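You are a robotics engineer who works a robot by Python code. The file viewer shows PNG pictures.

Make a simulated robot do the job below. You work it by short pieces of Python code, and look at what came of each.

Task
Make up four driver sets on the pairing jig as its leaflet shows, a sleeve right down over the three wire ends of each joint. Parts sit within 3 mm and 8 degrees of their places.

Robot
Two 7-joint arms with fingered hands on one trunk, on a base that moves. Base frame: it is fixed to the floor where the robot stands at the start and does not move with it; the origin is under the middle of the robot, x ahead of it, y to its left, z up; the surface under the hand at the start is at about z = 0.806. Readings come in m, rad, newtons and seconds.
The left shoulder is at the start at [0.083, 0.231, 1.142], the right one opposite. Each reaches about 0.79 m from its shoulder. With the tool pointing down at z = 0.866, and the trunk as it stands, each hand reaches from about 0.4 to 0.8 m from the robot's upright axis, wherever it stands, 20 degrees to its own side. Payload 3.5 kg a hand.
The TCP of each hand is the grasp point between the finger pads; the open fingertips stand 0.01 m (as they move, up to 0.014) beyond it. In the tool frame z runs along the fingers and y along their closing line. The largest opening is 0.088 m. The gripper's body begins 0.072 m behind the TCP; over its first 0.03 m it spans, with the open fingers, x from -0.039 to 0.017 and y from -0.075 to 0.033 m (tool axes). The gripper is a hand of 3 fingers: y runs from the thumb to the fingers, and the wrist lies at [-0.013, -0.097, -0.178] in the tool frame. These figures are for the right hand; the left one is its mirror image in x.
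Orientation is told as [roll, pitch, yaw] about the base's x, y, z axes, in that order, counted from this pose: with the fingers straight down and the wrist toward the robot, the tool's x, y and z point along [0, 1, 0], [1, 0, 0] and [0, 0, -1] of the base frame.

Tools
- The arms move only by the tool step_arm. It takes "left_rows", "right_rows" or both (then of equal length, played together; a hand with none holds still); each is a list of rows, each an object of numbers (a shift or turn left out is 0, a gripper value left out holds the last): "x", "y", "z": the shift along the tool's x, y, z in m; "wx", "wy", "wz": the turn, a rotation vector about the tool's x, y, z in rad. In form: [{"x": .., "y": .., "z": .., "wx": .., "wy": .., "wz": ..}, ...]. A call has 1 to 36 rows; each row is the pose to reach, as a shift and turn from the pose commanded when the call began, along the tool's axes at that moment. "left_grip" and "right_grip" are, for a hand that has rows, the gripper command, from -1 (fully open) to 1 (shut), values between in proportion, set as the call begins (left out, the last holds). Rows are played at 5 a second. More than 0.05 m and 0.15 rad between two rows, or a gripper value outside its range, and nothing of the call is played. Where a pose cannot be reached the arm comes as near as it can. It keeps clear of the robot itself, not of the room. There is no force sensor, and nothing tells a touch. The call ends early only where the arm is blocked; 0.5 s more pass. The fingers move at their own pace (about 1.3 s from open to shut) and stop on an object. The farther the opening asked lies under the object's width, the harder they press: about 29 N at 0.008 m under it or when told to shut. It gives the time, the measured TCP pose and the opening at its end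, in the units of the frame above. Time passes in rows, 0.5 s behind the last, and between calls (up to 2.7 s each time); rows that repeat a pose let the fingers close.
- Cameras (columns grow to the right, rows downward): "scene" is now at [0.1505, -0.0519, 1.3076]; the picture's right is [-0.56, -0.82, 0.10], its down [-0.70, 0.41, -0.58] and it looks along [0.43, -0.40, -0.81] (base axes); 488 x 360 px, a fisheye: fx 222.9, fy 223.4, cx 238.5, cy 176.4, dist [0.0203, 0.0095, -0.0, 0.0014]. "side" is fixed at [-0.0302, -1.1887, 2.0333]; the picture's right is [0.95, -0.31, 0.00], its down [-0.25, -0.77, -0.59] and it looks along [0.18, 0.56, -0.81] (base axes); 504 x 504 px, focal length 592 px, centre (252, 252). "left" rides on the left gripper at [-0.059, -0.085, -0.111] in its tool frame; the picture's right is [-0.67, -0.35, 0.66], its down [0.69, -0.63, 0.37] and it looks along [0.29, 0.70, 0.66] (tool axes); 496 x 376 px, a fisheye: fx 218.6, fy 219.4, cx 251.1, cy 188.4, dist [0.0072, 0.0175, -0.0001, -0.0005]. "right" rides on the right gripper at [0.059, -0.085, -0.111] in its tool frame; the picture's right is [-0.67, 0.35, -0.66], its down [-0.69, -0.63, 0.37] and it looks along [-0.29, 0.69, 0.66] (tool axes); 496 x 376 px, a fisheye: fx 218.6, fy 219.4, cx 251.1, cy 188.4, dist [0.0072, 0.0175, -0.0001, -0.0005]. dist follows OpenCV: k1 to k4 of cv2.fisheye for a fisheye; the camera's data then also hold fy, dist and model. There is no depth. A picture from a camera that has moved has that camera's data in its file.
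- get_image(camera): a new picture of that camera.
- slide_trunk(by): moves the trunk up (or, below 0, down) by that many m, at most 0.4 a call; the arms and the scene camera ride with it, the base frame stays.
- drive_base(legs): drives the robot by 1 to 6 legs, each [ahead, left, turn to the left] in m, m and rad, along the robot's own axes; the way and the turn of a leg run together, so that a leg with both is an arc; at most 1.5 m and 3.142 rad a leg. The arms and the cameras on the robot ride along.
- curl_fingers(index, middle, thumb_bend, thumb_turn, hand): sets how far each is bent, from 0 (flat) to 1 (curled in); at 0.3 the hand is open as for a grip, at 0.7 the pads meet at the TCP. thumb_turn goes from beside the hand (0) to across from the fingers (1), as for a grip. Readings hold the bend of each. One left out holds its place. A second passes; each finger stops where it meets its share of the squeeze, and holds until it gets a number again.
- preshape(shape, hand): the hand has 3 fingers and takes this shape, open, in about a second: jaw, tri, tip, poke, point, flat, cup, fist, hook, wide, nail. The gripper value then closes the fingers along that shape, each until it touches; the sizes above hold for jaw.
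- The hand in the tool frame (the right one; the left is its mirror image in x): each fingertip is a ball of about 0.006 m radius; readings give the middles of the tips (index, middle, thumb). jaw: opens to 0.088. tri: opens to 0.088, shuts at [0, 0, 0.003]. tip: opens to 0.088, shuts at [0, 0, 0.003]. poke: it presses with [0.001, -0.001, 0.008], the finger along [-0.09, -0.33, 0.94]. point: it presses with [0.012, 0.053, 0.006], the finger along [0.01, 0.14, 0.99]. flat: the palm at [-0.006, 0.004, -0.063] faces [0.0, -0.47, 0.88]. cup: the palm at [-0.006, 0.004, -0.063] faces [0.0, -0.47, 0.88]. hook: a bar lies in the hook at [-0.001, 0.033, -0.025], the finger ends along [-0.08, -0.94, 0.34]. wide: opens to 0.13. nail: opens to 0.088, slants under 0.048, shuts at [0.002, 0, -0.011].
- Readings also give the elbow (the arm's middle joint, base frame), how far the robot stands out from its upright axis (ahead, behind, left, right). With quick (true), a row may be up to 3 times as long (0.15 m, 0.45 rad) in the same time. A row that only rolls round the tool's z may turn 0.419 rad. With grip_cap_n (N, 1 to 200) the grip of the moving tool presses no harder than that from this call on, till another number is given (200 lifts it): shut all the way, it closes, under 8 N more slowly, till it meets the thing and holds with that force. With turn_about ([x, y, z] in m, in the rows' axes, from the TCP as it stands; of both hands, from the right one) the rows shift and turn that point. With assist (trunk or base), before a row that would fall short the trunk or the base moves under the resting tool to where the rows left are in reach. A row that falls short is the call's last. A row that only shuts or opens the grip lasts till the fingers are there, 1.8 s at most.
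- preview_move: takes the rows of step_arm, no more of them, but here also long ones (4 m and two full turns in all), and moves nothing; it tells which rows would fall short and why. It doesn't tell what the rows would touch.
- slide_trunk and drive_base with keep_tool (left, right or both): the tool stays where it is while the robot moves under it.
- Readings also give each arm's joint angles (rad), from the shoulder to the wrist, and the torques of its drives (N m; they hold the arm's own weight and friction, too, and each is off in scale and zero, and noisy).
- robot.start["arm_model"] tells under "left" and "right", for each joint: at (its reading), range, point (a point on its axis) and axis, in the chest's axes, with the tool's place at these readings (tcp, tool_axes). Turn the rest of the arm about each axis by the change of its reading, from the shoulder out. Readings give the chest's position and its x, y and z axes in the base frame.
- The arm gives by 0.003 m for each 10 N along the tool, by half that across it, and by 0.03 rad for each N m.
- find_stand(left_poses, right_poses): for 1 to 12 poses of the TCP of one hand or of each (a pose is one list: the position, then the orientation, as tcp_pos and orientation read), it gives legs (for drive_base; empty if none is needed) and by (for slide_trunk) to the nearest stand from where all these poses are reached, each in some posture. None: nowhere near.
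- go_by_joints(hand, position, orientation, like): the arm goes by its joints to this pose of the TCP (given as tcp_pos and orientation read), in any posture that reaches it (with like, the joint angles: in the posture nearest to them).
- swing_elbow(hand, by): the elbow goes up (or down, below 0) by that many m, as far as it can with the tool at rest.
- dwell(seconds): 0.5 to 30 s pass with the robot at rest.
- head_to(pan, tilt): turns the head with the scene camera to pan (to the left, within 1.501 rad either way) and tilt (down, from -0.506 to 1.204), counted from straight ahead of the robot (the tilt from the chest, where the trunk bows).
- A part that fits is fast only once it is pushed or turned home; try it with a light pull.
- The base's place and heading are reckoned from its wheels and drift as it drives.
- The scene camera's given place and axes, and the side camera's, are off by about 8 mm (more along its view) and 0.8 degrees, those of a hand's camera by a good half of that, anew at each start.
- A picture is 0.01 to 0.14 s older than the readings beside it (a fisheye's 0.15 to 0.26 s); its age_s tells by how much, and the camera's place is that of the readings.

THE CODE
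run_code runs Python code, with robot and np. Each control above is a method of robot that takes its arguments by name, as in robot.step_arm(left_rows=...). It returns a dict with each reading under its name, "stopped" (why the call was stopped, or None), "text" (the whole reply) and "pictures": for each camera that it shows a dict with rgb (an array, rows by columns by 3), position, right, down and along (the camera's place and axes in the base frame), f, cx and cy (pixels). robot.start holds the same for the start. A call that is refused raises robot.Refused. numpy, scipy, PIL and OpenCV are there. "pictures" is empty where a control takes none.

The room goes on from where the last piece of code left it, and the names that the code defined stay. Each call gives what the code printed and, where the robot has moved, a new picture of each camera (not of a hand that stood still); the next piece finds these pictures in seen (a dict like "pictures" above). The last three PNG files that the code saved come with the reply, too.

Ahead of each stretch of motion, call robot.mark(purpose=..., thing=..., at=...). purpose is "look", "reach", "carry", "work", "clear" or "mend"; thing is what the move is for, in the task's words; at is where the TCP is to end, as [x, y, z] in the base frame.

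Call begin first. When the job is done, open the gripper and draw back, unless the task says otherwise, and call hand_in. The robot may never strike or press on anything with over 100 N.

Request:
begin()

```text
The code runs in /workdir/runs/start0.
t: 0.0
left_tcp_pos: [0.4668, -0.0278, 1.1341]
left_orientation: [0.0, 0.001, 0.003]
left_opening: 0.0877
left_shape: jaw
left_bend: [0.3, 0.3, 0.3, 0.97]
left_fingertips: [[-0.0056, 0.0492, 0.0015], [0.0092, 0.0499, 0.0032], [0.0005, -0.0498, 0.0007]]
left_joint angles: [2.149, 0.702, -1.255, 1.787, 2.079, -1.991, 2.211]
left_joint torques: [12.66, 2.8, 8.08, -1.91, -0.36, -0.17, 0.08]
left_elbow: [0.347, 0.2755, 1.285]
right_tcp_pos: [0.0841, -0.4871, 1.126]
right_orientation: [0.002, 0.003, 0.0]
right_opening: 0.0873
right_shape: jaw
right_bend: [0.3, 0.3, 0.3, 0.97]
right_fingertips: [[0.0057, 0.0489, 0.0016], [-0.0088, 0.05, 0.0025], [0.0004, -0.0496, 0.0004]]
right_joint angles: [2.59, 0.939, 1.093, 2.173, 0.178, 2.321, -0.424]
right_joint torques: [2.84, -5.72, -3.01, -3.27, 0.04, 0.31, -0.01]
right_elbow: [0.228, -0.3627, 1.3784]
trunk travel left (down, up): [-0.2, 0.255]
robot x, y, heading: [-0.0001, 0.0006, -0.003]
stands out: [0.531, 0.23, 0.321, 0.556]
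chest position: [0.0243, -0.002, 1.1214]
chest axes: [[0.9849, 0.0002, -0.1734], [0.0, 1.0, 0.0013], [0.1734, -0.0012, 0.9849]]
head pan, tilt: [-0.611, 0.806]
at 0 s; pictures: scene, right, left, side
```

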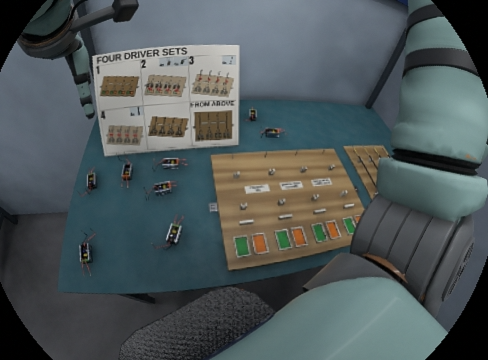

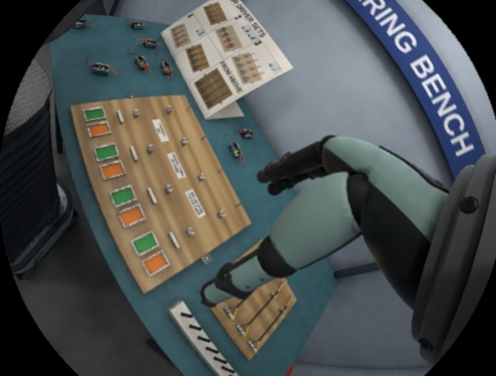

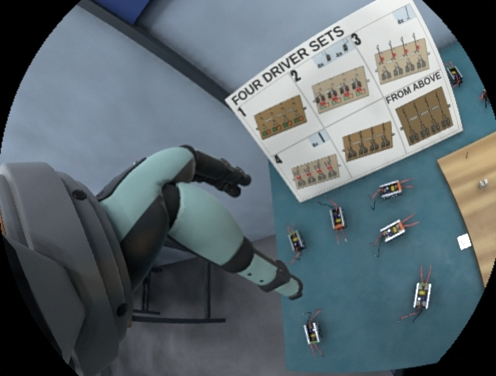

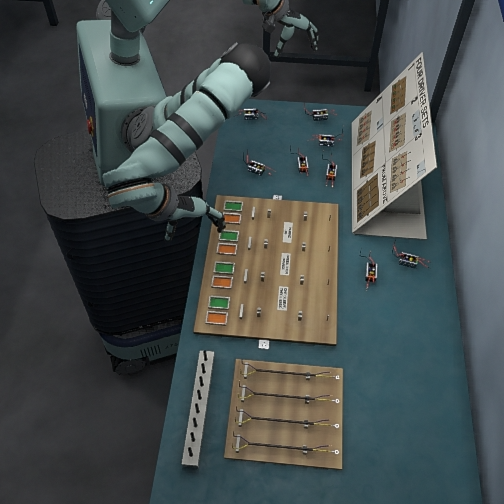

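```python
import cv2, os, json
from PIL import Image
print(os.getcwd(), os.listdir('.'))
print(robot.start.keys())
P=robot.start['pictures']
for k,v in P.items():
    print(k,{kk:(vv if kk!='rgb' else vv.shape) for kk,vv in v.items()})
def crop(p,x0,y0,x1,y1,s,name):
    im=p['rgb'] if isinstance(p,dict) else p
    c=im[y0:y1,x0:x1]
    c=cv2.resize(c,None,fx=s,fy=s,interpolation=cv2.INTER_CUBIC)
    Image.fromarray(c).save(name)
crop(P['left'],220,0,470,210,5,'a.png')
crop(P['scene'],80,35,250,165,7,'b.png')
crop(P['side'],150,90,450,480,3,'c.png')
print(robot.start['arm_model'])
print([m for m in dir(robot) if not m.startswith('_')])
```

```text
/workdir/runs/start0 ['now.json', '.link', '.new', '.mark', '.shown', 'printed.txt', 'pics']
dict_keys(['stopped', 'text', 't', 'left_tcp_pos', 'left_orientation', 'left_opening', 'left_shape', 'left_bend', 'left_fingertips', 'left_joint angles', 'left_joint torques', 'left_elbow', 'right_tcp_pos', 'right_orientation', 'right_opening', 'right_shape', 'right_bend', 'right_fingertips', 'right_joint angles', 'right_joint torques', 'right_elbow', 'trunk travel left (down, up)', 'robot x, y, heading', 'stands out', 'chest position', 'chest axes', 'head pan, tilt', 'pictures', 'arm_model'])
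scene {'position': array([ 0.1505, -0.0519,  1.3076]), 'right': array([-0.5642, -0.8198,  0.0983]), 'down': array([-0.7025,  0.4141, -0.5788]), 'along': array([ 0.4338, -0.3956, -0.8095]), 'f': 222.9, 'cx': 238.5, 'cy': 176.4, 'fy': 223.4, 'dist': array([ 0.0203,  0.0095, -0.    ,  0.0014]), 'model': 'fisheye', 'age_s': 0.196, 'rgb': (360, 488, 3)}
right {'position': array([-0.0025, -0.4272,  1.2368]), 'right': array([ 0.3499, -0.6698,  0.6549]), 'down': array([-0.6294, -0.6859, -0.3651]), 'along': array([ 0.6937, -0.2845, -0.6616]), 'f': 218.6, 'cx': 251.1, 'cy': 188.4, 'fy': 219.4, 'dist': array([ 0.0072,  0.0175, -0.0001, -0.0005]), 'model': 'fisheye', 'age_s': 0.163, 'rgb': (376, 496, 3)}
left {'position': array([ 0.3831, -0.0877,  1.2441]), 'right': array([-0.3478, -0.6703, -0.6555]), 'down': array([-0.6301,  0.6849, -0.366 ]), 'along': array([ 0.6942,  0.2858, -0.6605]), 'f': 218.6, 'cx': 251.1, 'cy': 188.4, 'fy': 219.4, 'dist': array([ 0.0072,  0.0175, -0.0001, -0.0005]), 'model': 'fisheye', 'age_s': 0.207, 'rgb': (376, 496, 3)}
side {'position': array([-0.0302, -1.1887,  2.0333]), 'right': array([ 0.9517, -0.307 ,  0.    ]), 'down': array([-0.2485, -0.7704, -0.5871]), 'along': array([ 0.1803,  0.5588, -0.8095]), 'f': 591.5, 'cx': 252.0, 'cy': 252.0, 'age_s': 0.026, 'rgb': (504, 504, 3)}
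{'left': {'at': [2.1485, 0.7011, -1.25489, 1.78774, 2.07921, -1.9909, 2.21081], 'range': [[-1.15192, 2.96706], [-0.40143, 2.56563], [-2.56563, 2.56563], [0.03491, 2.51327], [-2.86234, 2.86234], [-2.86234, 2.86234], [-3.00197, 3.00197]], 'point': [[0.037, 0.1744, 0.0006], [0.0536, 0.2327, 0.03], [0.1231, 0.2531, 0.084], [0.2895, 0.2724, 0.2153], [0.3094, 0.1814, 0.238], [0.3039, -0.0127, 0.2482], [0.3441, -0.0127, 0.2107]], 'axis': [[0.0005, -0.9557, -0.2943], [-0.5483, -0.2464, 0.7992], [-0.7697, -0.2249, -0.5974], [0.6227, -0.0587, -0.7802], [0.0286, 0.9982, -0.0522], [-0.8396, 0.5163, -0.1688], [-0.7321, 0.0008, 0.6812]], 'slides': [False, False, False, False, False, False, False], 'tcp': [0.4303, -0.0256, 0.09], 'tool_axes': [[-0.0007, 1.0, -0.0019], [0.9846, 0.001, 0.1747], [0.1747, -0.0018, -0.9846]]}, 'right': {'at': [2.58937, 0.93934, 1.09327, 2.17311, 0.17785, 2.32216, -0.42429], 'range': [[-1.15192, 2.96706], [-0.40143, 2.56563], [-2.56563, 2.56563], [0.03491, 2.51327], [-2.86234, 2.86234], [-2.86234, 2.86234], [-3.00197, 3.00197]], 'point': [[0.0369, -0.1716, 0.001], [0.0473, -0.2281, 0.0364], [0.0851, -0.2612, 0.1114], [0.154, -0.3601, 0.2867], [0.0809, -0.4179, 0.2643], [-0.0725, -0.4965, 0.1743], [-0.0322, -0.4965, 0.1368]], 'axis': [[-0.001, -0.955, 0.2967], [0.8526, -0.1558, -0.4988], [0.4188, -0.3671, 0.8306], [0.6137, -0.5598, -0.5568], [-0.7888, -0.4042, -0.463], [0.1232, -0.7901, -0.6005], [0.7322, -0.0012, -0.6811]], 'slides': [False, False, False, False, False, False, False], 'tcp': [0.054, -0.4841, 0.0161], 'tool_axes': [[0.0002, 1.0, -0.0015], [0.9846, 0.0001, 0.1748], [0.1748, -0.0015, -0.9846]]}}
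['Refused', 'start']
at 0 s; pictures: a.png, b.png, c.png
```

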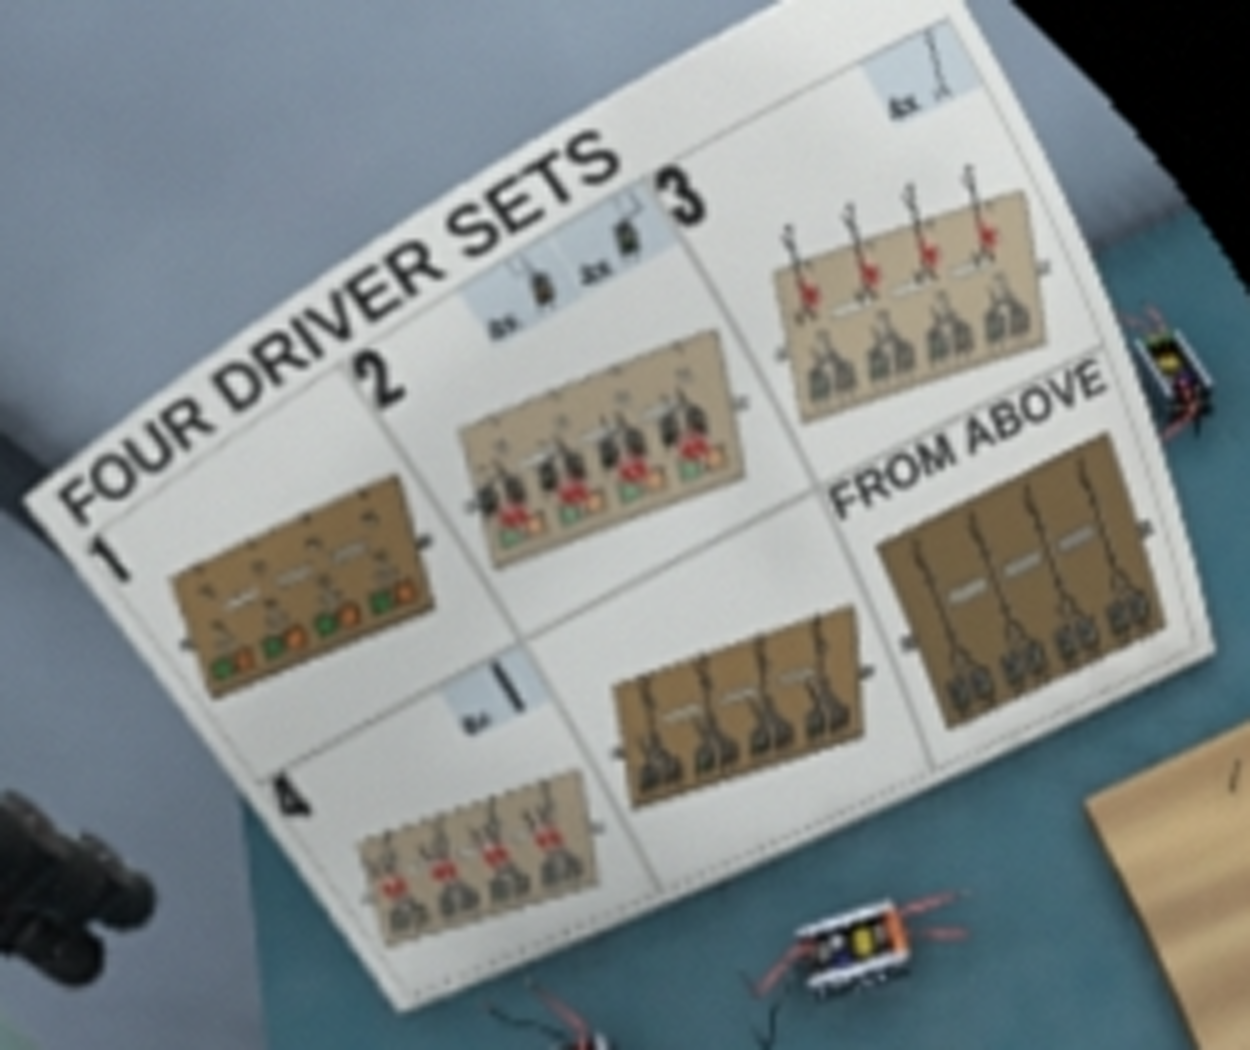

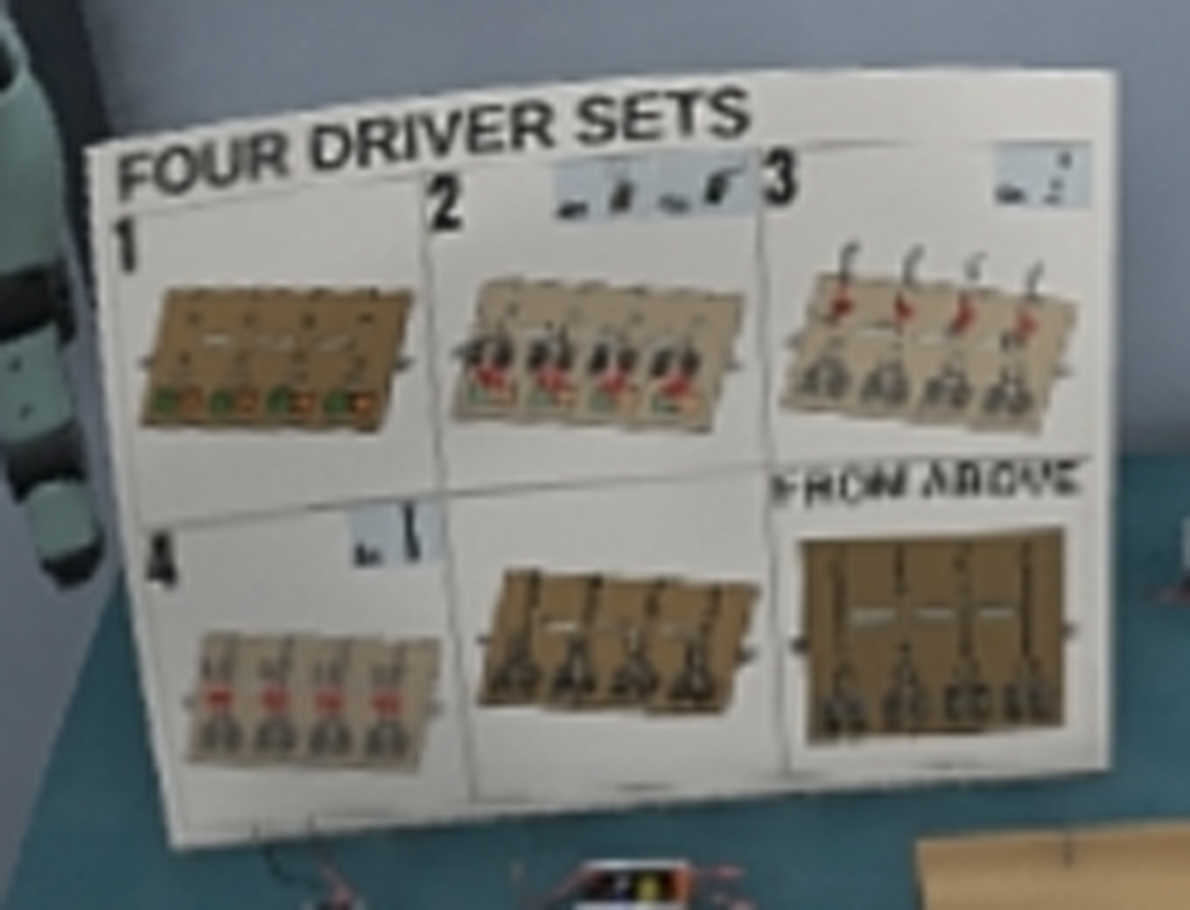

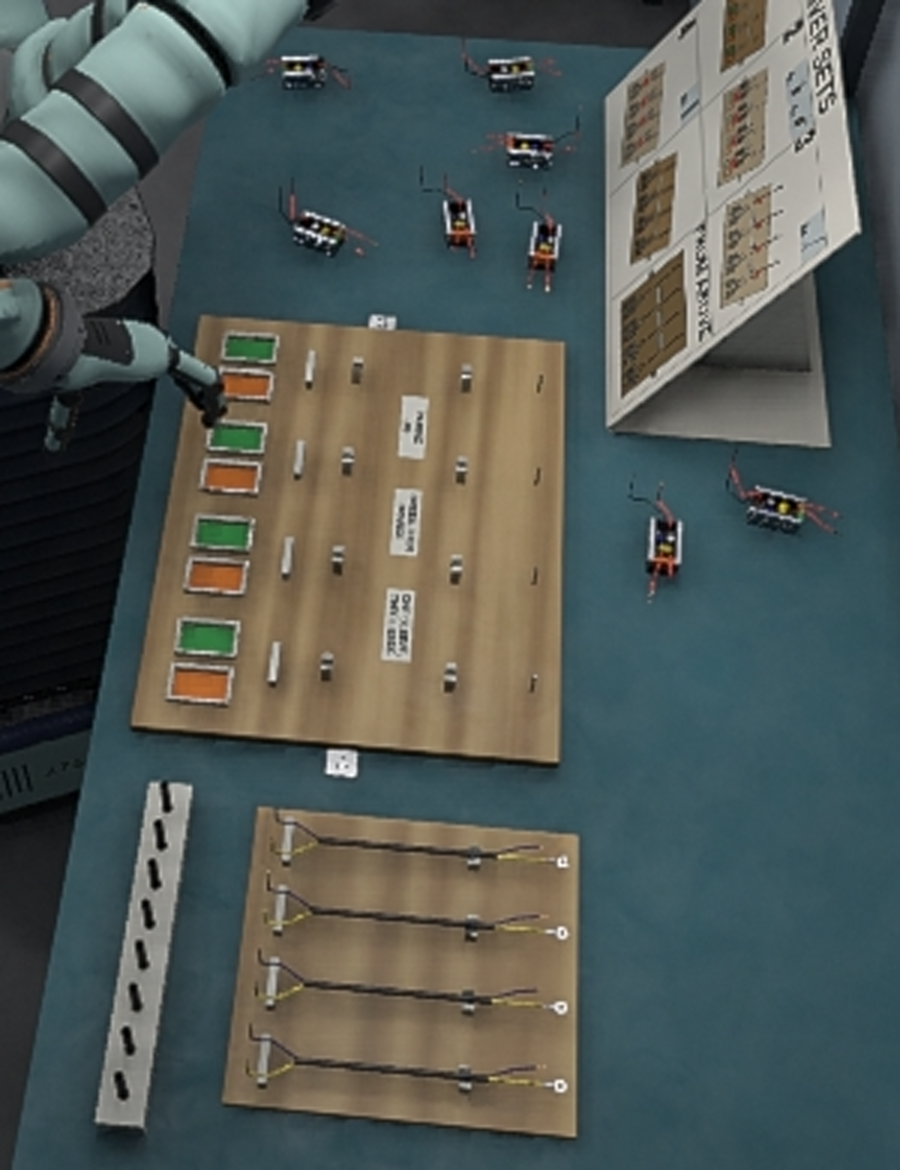

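```python
lib = r'''
import numpy as np, cv2
from PIL import Image, ImageDraw
from scipy.spatial.transform import Rotation as Rot
def camR(p):
    R=np.stack([p['right'],p['down'],p['along']],1)
    U,_,Vt=np.linalg.svd(R); return U@Vt
def proj(p,X):
    X=np.asarray(X,float); sh=X.shape[:-1]
    c=(X.reshape(-1,3)-p['position'])@camR(p)
    if p.get('model')=='fisheye':
        r=np.hypot(c[:,0],c[:,1]); th=np.arctan2(r,c[:,2]); k=p['dist']
        td=th*(1+k[0]*th**2+k[1]*th**4+k[2]*th**6+k[3]*th**8)
        s=td/np.maximum(r,1e-12)
        uv=np.stack([p['f']*s*c[:,0]+p['cx'],p['fy']*s*c[:,1]+p['cy']],1)
    else:
        uv=np.stack([p['f']*c[:,0]/c[:,2]+p['cx'],p['f']*c[:,1]/c[:,2]+p['cy']],1)
    return uv.reshape(*sh,2)
def ray(p,uv):
    u,v=uv
    if p.get('model')=='fisheye':
        a=(u-p['cx'])/p['f']; b=(v-p['cy'])/p['fy']; td=np.hypot(a,b); th=td; k=p['dist']
        for _ in range(20):
            f=th*(1+k[0]*th**2+k[1]*th**4+k[2]*th**6+k[3]*th**8)-td
            th-=f/(1+3*k[0]*th**2+5*k[1]*th**4+7*k[2]*th**6+9*k[3]*th**8)
        d=np.array([np.sin(th)*a/max(td,1e-12),np.sin(th)*b/max(td,1e-12),np.cos(th)])
    else:
        d=np.array([(u-p['cx'])/p['f'],(v-p['cy'])/p['f'],1.]); d/=np.linalg.norm(d)
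    return camR(p)@d
def onz(p,uv,z):
    d=ray(p,uv); return p['position']+d*(z-p['position'][2])/d[2]
def tri(obs):
    A=np.zeros((3,3)); b=np.zeros(3)
    for p,uv in obs:
        d=ray(p,uv); M=np.eye(3)-np.outer(d,d); A+=M; b+=M@p['position']
    X=np.linalg.solve(A,b)
    return X,[np.round(proj(p,X)-np.array(uv),2) for p,uv in obs]
def crop(p,x0,y0,x1,y1,s,name=None,grid=0,marks=None):
    im=p['rgb'] if isinstance(p,dict) else p
    x0=max(0,int(x0));y0=max(0,int(y0));x1=min(im.shape[1],int(x1));y1=min(im.shape[0],int(y1))
    c=np.ascontiguousarray(cv2.resize(im[y0:y1,x0:x1],None,fx=s,fy=s,interpolation=cv2.INTER_CUBIC))
    if grid:
        for x in range((x0//grid+1)*grid,x1,grid):
            X=int((x-x0+.5)*s); cv2.line(c,(X,0),(X,8),(255,255,0),1); cv2.putText(c,str(x),(X-12,20),0,.4,(255,255,0),1)
            for y in range((y0//grid+1)*grid,y1,grid):
                cv2.circle(c,(X,int((y-y0+.5)*s)),1,(255,255,0),-1)
        for y in range((y0//grid+1)*grid,y1,grid):
            Y=int((y-y0+.5)*s); cv2.line(c,(0,Y),(8,Y),(255,255,0),1); cv2.putText(c,str(y),(10,Y+4),0,.4,(255,255,0),1)
    if marks is not None:
        for m in marks:
            cv2.circle(c,(int((m[0]-x0+.5)*s),int((m[1]-y0+.5)*s)),3,(255,0,255),1)
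    if name: Image.fromarray(c).save(name)
    return c
def ortho(p,xr,yr,z,res,name=None,grid=0.05):
    # picture up = +x, picture right = -y
    xs=np.arange(xr[1],xr[0],-res); ys=np.arange(yr[1],yr[0],-res)
    X,Y=np.meshgrid(xs,ys,indexing='ij')
    uv=proj(p,np.stack([X,Y,np.full_like(X,z)],-1)).astype(np.float32)
    c=cv2.remap(p['rgb'],uv[...,0],uv[...,1],cv2.INTER_CUBIC)
    if grid:
        gx=np.arange(np.ceil(xr[0]/grid),np.floor(xr[1]/grid)+1)*grid; gy=np.arange(np.ceil(yr[0]/grid),np.floor(yr[1]/grid)+1)*grid
        for x in gx:
            r=int(round((xr[1]-x)/res)); cv2.putText(c,'%.3f'%x,(2,r+4),0,.4,(255,255,0),1)
            for y in gy: cv2.circle(c,(int(round((yr[1]-y)/res)),r),1,(255,255,0),-1)
        for y in gy:
            cv2.putText(c,'%.3f'%y,(int((yr[1]-y)/res)-20,12),0,.4,(255,255,0),1)
    if name: Image.fromarray(c).save(name)
    return c
def rect(p,X,fov,n,name=None,up=(0,0,1)):
    # pinhole view from camera p aimed at X
    a=np.asarray(X,float)-p['position']; a/=np.linalg.norm(a)
    r=np.cross(a,up); r/=np.linalg.norm(r); d=np.cross(a,r)
    f=n/2/np.tan(np.radians(fov)/2)
    u,v=np.meshgrid(np.arange(n)-n/2,np.arange(n)-n/2)
    D=a+u[...,None]/f*r+v[...,None]/f*d
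    uv=proj(p,p['position']+D).astype(np.float32)
    c=cv2.remap(p['rgb'],uv[...,0],uv[...,1],cv2.INTER_CUBIC)
    q=dict(position=p['position'],right=r,down=d,along=a,f=f,cx=n/2,cy=n/2,rgb=c)
    if name: Image.fromarray(c).save(name)
    return q
'''
open('lib.py','w').write(lib); exec(lib)
P0=P
ortho(P['side'],(0.1,0.8),(-0.9,0.15),0.806,0.0008,'a.png')
ortho(P['right'],(0.1,0.8),(-0.9,0.15),0.806,0.0008,'b.png')
ortho(P['scene'],(0.1,0.8),(-0.9,0.15),0.806,0.0008,'c.png')
```

```text
at 0 s; pictures: a.png, b.png, c.png
```

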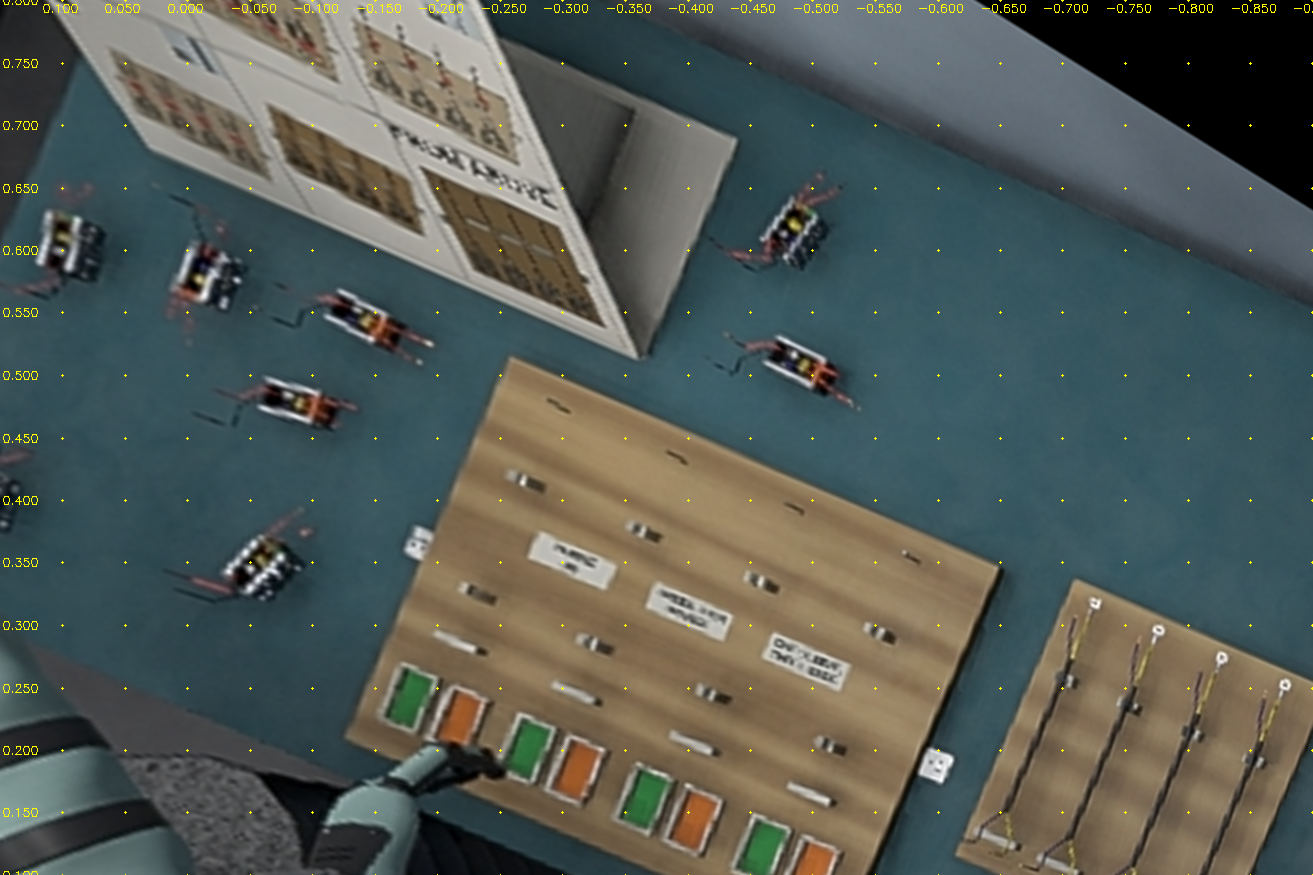

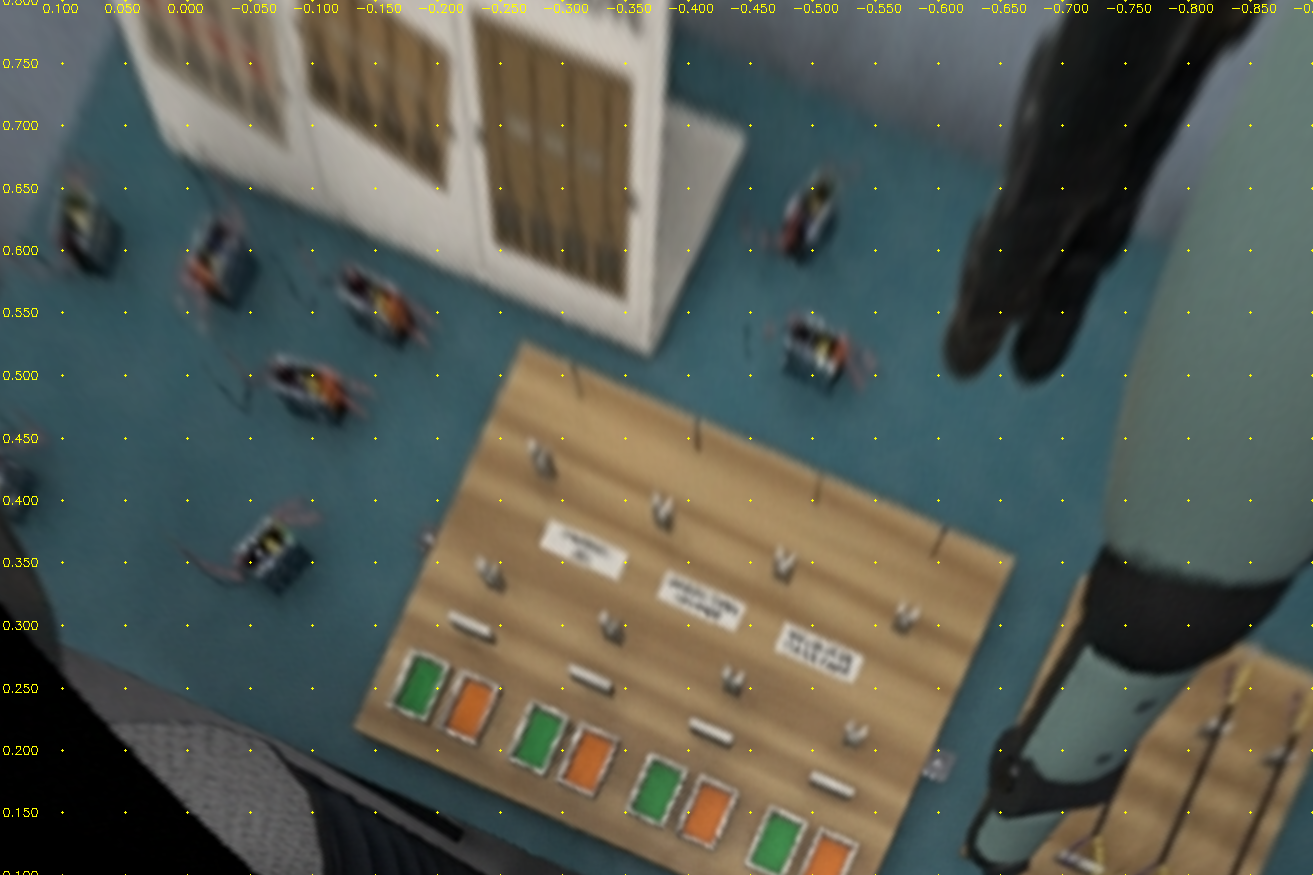

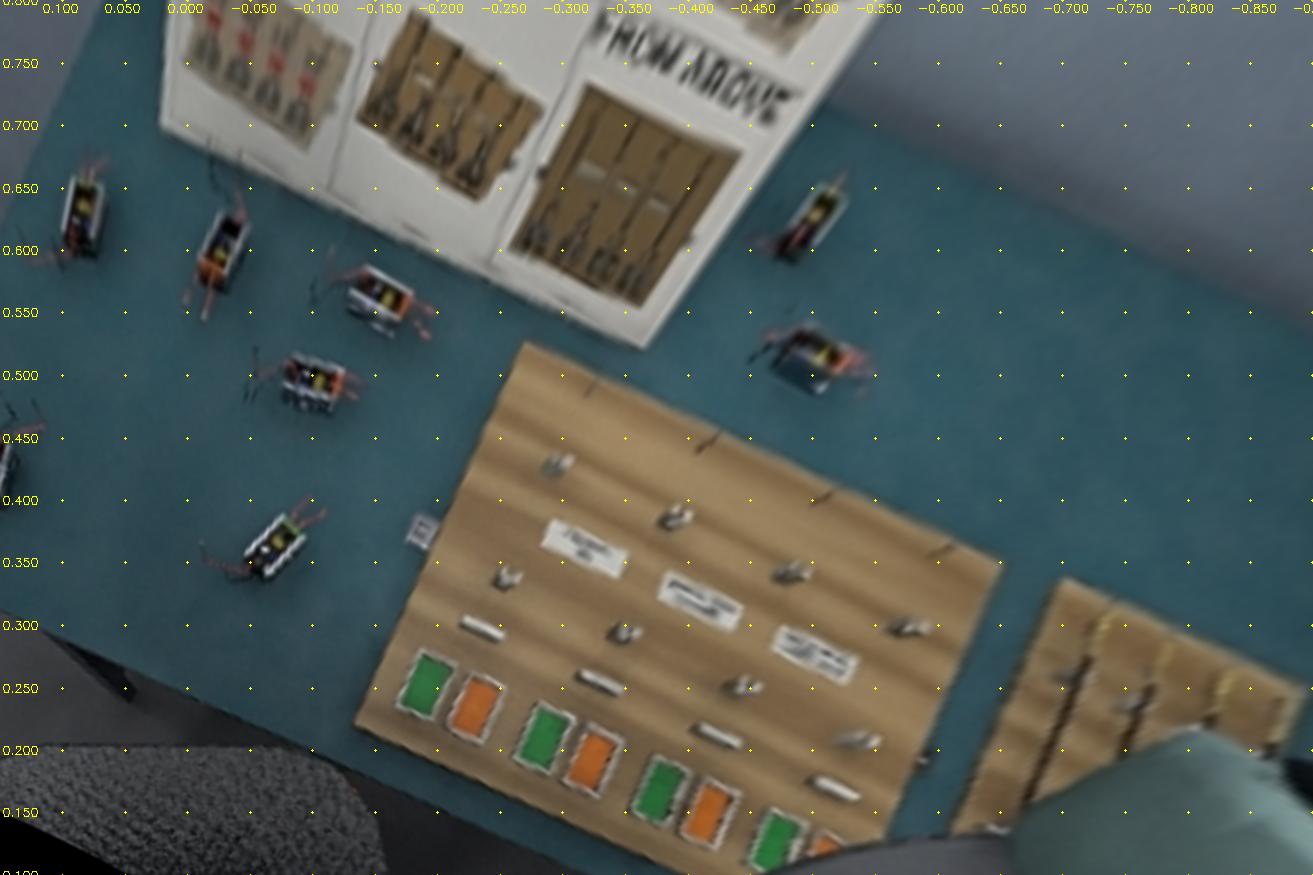

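```python
def shot(cam,n=1):
    ims=[]
    for i in range(n):
        r=robot.get_image(camera=cam); p=r['pictures'][cam]; ims.append(p['rgb'].astype(np.float32))
    p=dict(p); p['rgb']=np.clip(np.mean(ims,0)+.5,0,255).astype(np.uint8); p['f32']=np.mean(ims,0)
    p['sd']=float(np.std(ims,0).mean()); p['r']={k:v for k,v in r.items() if k not in('pictures',)}
    return p
import time
t=time.time()
A0={c:shot(c,6) for c in ['left','right','scene','side']}
print(time.time()-t,{c:A0[c]['sd'] for c in A0}, A0['side']['r'])
crop(A0['left'],270,160,460,360,6,'a.png',grid=20)
crop(A0['side'],170,335,360,480,7,'b.png',grid=20)
crop(A0['right'],60,80,310,376,4,'c.png',grid=20)
```

```text
7.823971748352051 {'left': 3.4424450397491455, 'right': 2.352525234222412, 'scene': 0.6497721672058105, 'side': 0.6635606288909912} {'stopped': None, 'text': 'taken', 'taken': ''}
at 0 s; pictures: a.png, b.png, c.png
```

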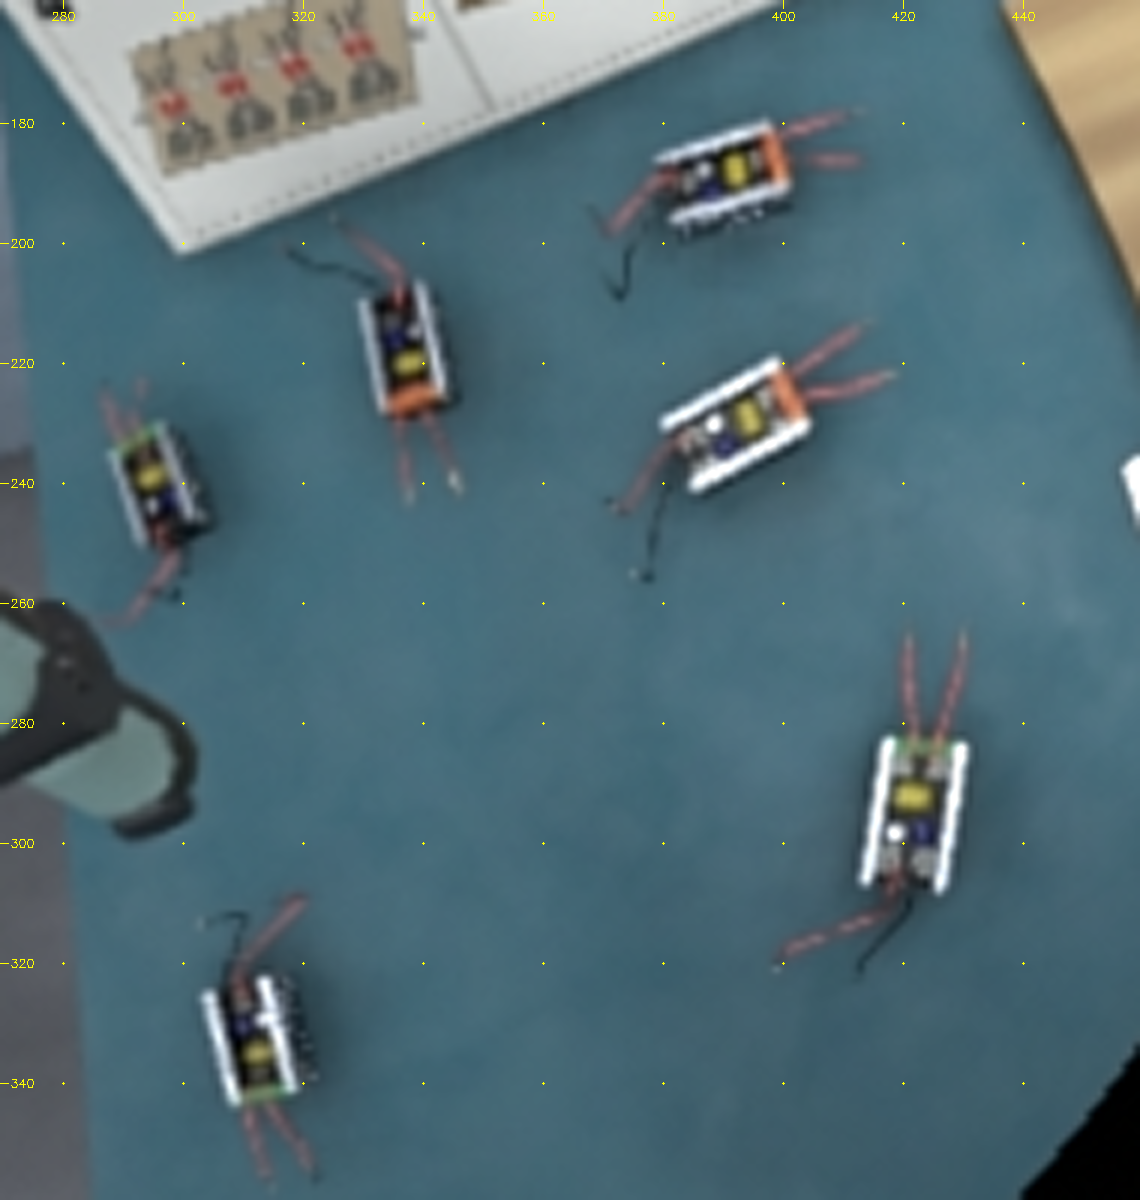

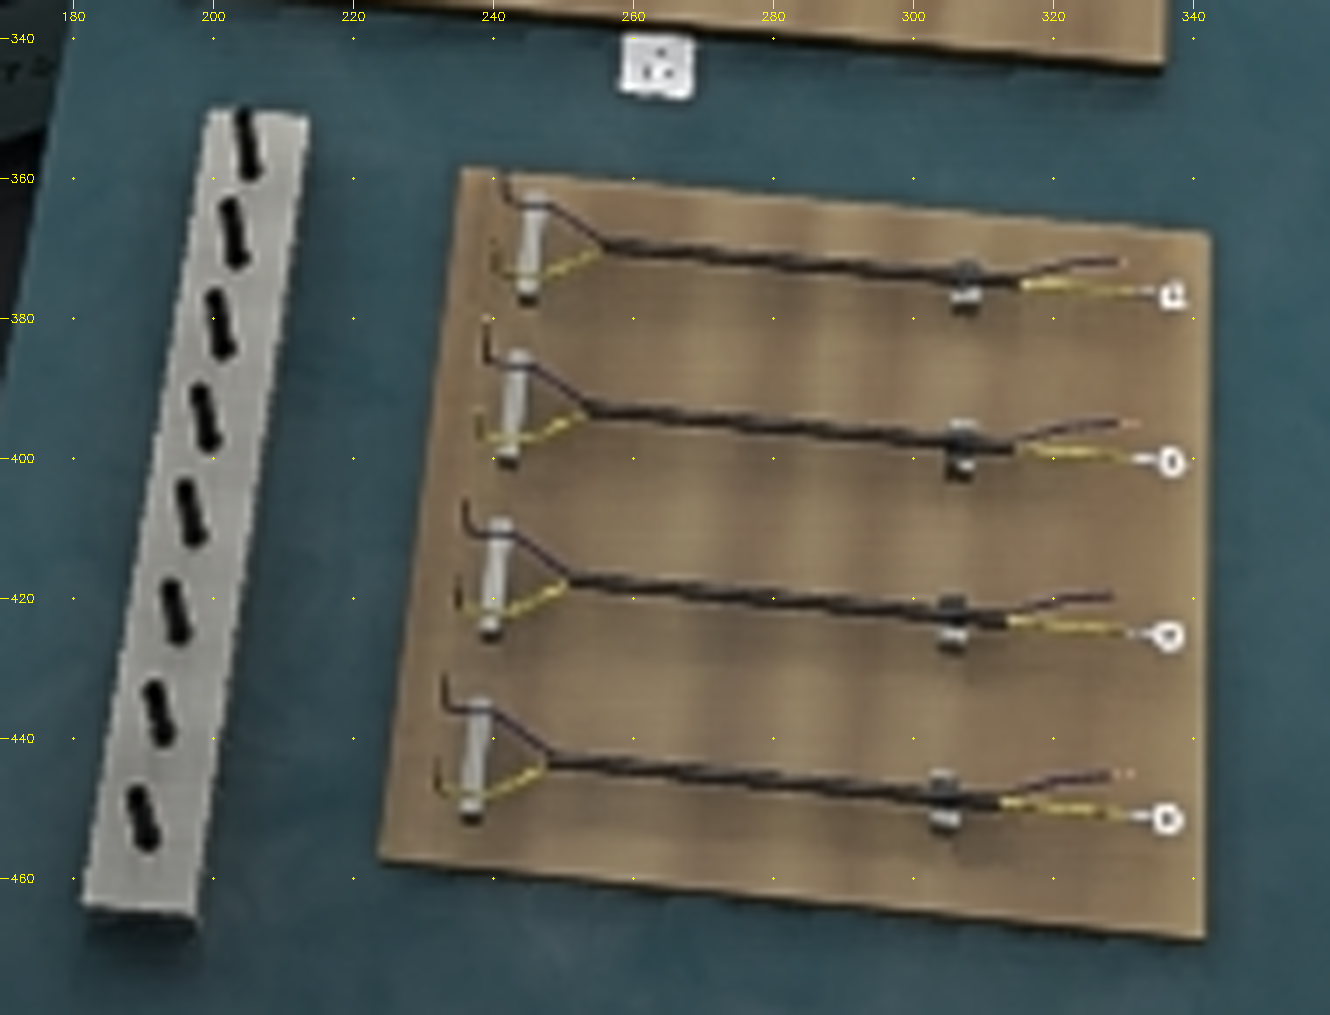

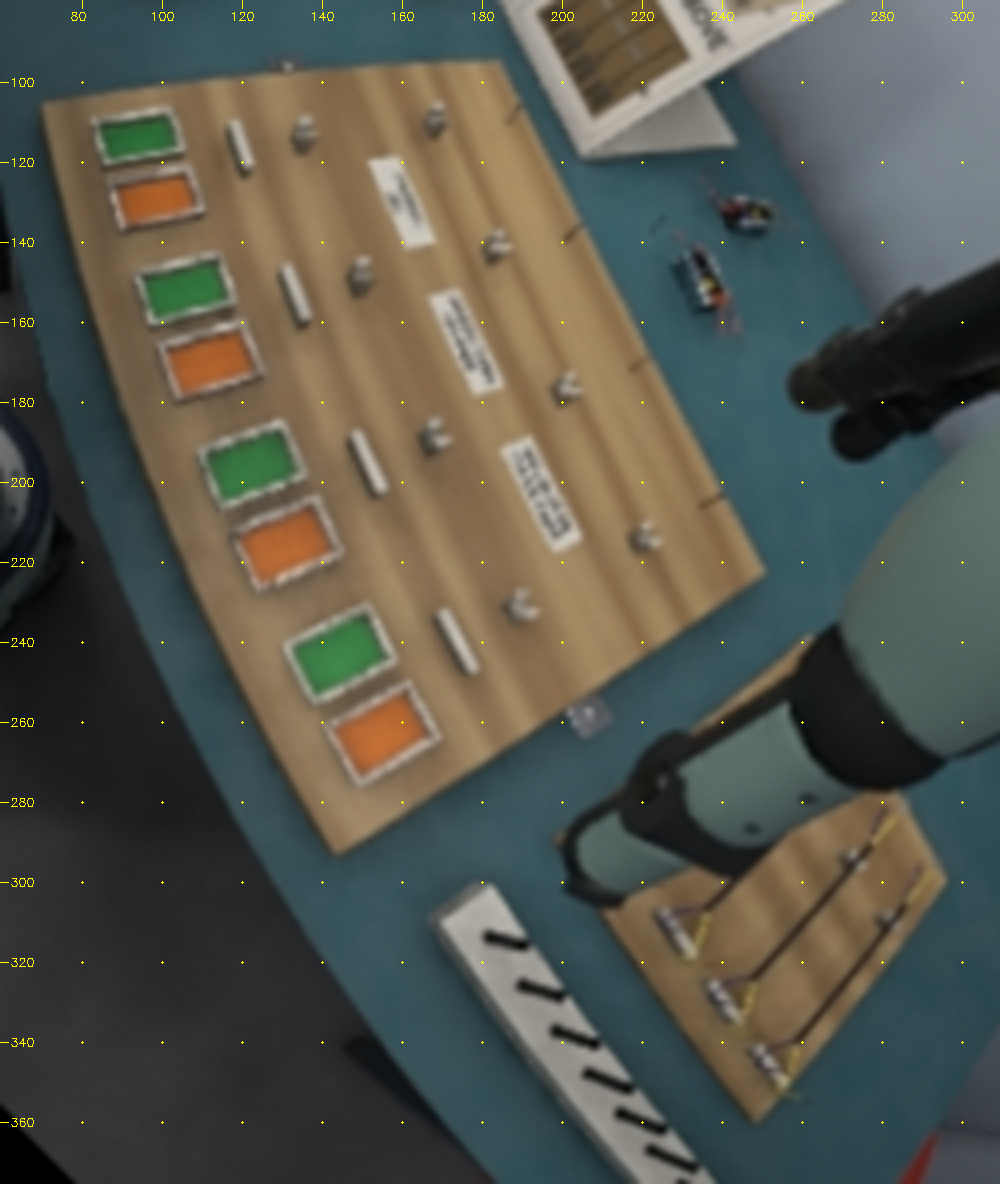

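```python
lib2=r'''
R0=np.array([[0,1,0],[1,0,0],[0,0,-1.]]).T
def ori2R(o): return Rot.from_euler('xyz',o).as_matrix()@R0
def R2ori(R): return Rot.from_matrix(R@R0.T).as_euler('xyz')
def Rz(a): return Rot.from_euler('z',a).as_matrix()
AM=robot.start['arm_model']
def rodr(a,t):
    K=np.array([[0,-a[2],a[1]],[a[2],0,-a[0]],[-a[1],a[0],0]]); return np.eye(3)+np.sin(t)*K+(1-np.cos(t))*K@K
AMn={h:dict(at=np.array(m['at']),rng=np.array(m['range']),pt=np.array(m['point']),ax=np.array(m['axis'])/np.linalg.norm(m['axis'],axis=1)[:,None],tcp=np.array(m['tcp']),R=Rot.from_matrix(np.array(m['tool_axes']).T).as_matrix()) for h,m in AM.items()}
def fk(h,q):
    m=AMn[h]; R=np.eye(3); t=np.zeros(3); pts=[];axs=[]
    for i in range(7):
        pts.append(R@m['pt'][i]+t); axs.append(R@m['ax'][i])
        Ri=rodr(m['ax'][i],q[i]-m['at'][i]); t=t+R@(m['pt'][i]-Ri@m['pt'][i]); R=R@Ri
    return R@m['tcp']+t,R@m['R'],np.array(pts),np.array(axs)
def ik(h,p,R,q0,it=60,mar=0.05,center=0.0):
    m=AMn[h]; q=np.array(q0,float); lo=m['rng'][:,0]+mar; hi=m['rng'][:,1]-mar
    for k in range(it):
        pp,RR,pts,axs=fk(h,q)
        e=np.r_[p-pp,0.3*Rot.from_matrix(R@RR.T).as_rotvec()]
        if np.linalg.norm(e)<2e-4 and (center==0 or k>8): break
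        J=np.vstack([np.cross(axs,pp-pts).T,0.3*axs.T])
        w=np.ones(7)
        for _ in range(2):
            Jw=J*w; Ji=Jw.T@np.linalg.inv(Jw@Jw.T+1e-4*np.eye(6))
            dq=w*(Ji@e)
            if center:
                s=(q-(lo+hi)/2)/((hi-lo)/2); g=-center*s**5
                dq+=w*((np.eye(7)-Ji@Jw)@g)
            bad=((q<=lo+1e-6)&(dq<0))|((q>=hi-1e-6)&(dq>0))
            if not bad.any(): break
            w[bad]=0
        n=np.abs(dq).max()
        if n>0.4: dq*=0.4/n
        q=np.clip(q+dq,lo,hi)
    pp,RR,pts,axs=fk(h,q)
    return q,np.linalg.norm(np.r_[p-pp,0.3*Rot.from_matrix(R@RR.T).as_rotvec()]),pts
'''
open('lib2.py','w').write(lib2); exec(lib2)
S=robot.start
Cp=np.array(S['chest position']); CR=np.array(S['chest axes']).T
for h in ['left','right']:
    p,R,pts,ax=fk(h,S[h+'_joint angles']); print(CR@p+Cp, R2ori(CR@R)); print((pts@CR.T+Cp).round(3))
# jig corners
for nm,o in dict(
 FR=[('right',(143.5,293)),('side',(194,331.5))],
 BR=[('right',(250.5,222.5)),('side',(336,343.5))],
 BL=[('right',(184.5,95)),('side',(338,204)),('left',(437.3,160.3)),('scene',(210.8,155.2))],
 FL=[('right',(70.3,105.5)),('side',(217,195)),('scene',(229,270))]).items():
    X,e=tri([(A0[c],uv) for c,uv in o]); print(nm,X.round(4),e)
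def orthoB(p,ur,vr,z,res,ang,name=None,grid=0.05):
    q=dict(p); Rb=Rz(-ang)
    for k in ['position','right','down','along']: q[k]=Rb@p[k]
    return ortho(q,ur,vr,z,res,name,grid)
ANG=np.radians(-23.2)
orthoB(A0['side'],(0.15,0.9),(-0.85,0.42),0.818,0.0009,ANG,'a.png')
crop(A0['side'],0,0,504,504,2,'b.png')
crop(A0['left'],220,0,470,210,5,'c.png')
```

```text
[ 0.46412427 -0.02732599  1.13586194] [-0.00119775 -0.00222587  0.00251636]
[[ 0.061  0.172  1.116]
 [ 0.082  0.231  1.142]
 [ 0.16   0.251  1.183]
 [ 0.347  0.27   1.284]
 [ 0.37   0.179  1.303]
 [ 0.367 -0.015  1.314]
 [ 0.4   -0.015  1.27 ]]
[ 0.08016367 -0.48609181  1.1273024 ] [-0.00065206 -0.00096392  0.00077972]
[[ 0.061 -0.174  1.116]
 [ 0.077 -0.23   1.149]
 [ 0.127 -0.263  1.216]
 [ 0.226 -0.362  1.377]
 [ 0.15  -0.42   1.367]
 [-0.017 -0.499  1.305]
 [ 0.016 -0.499  1.261]]
FR [ 0.0434 -0.5225  0.8139] [array([-0.03,  0.05]), array([ 0.05, -0.02])]
BR [ 0.3436 -0.6541  0.8175] [array([ 0.03, -0.11]), array([-0.08,  0.1 ])]
BL [ 0.5134 -0.2698  0.8175] [array([-0.5 , -0.99]), array([1.19, 0.12]), array([-1.03,  1.66]), array([ 2.04, -0.11])]
FL [ 0.215  -0.1335  0.8109] [array([-0.99, -0.62]), array([2. , 0.1]), array([1.18, 1.31])]
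at 0 s; pictures: a.png, b.png, c.png
```

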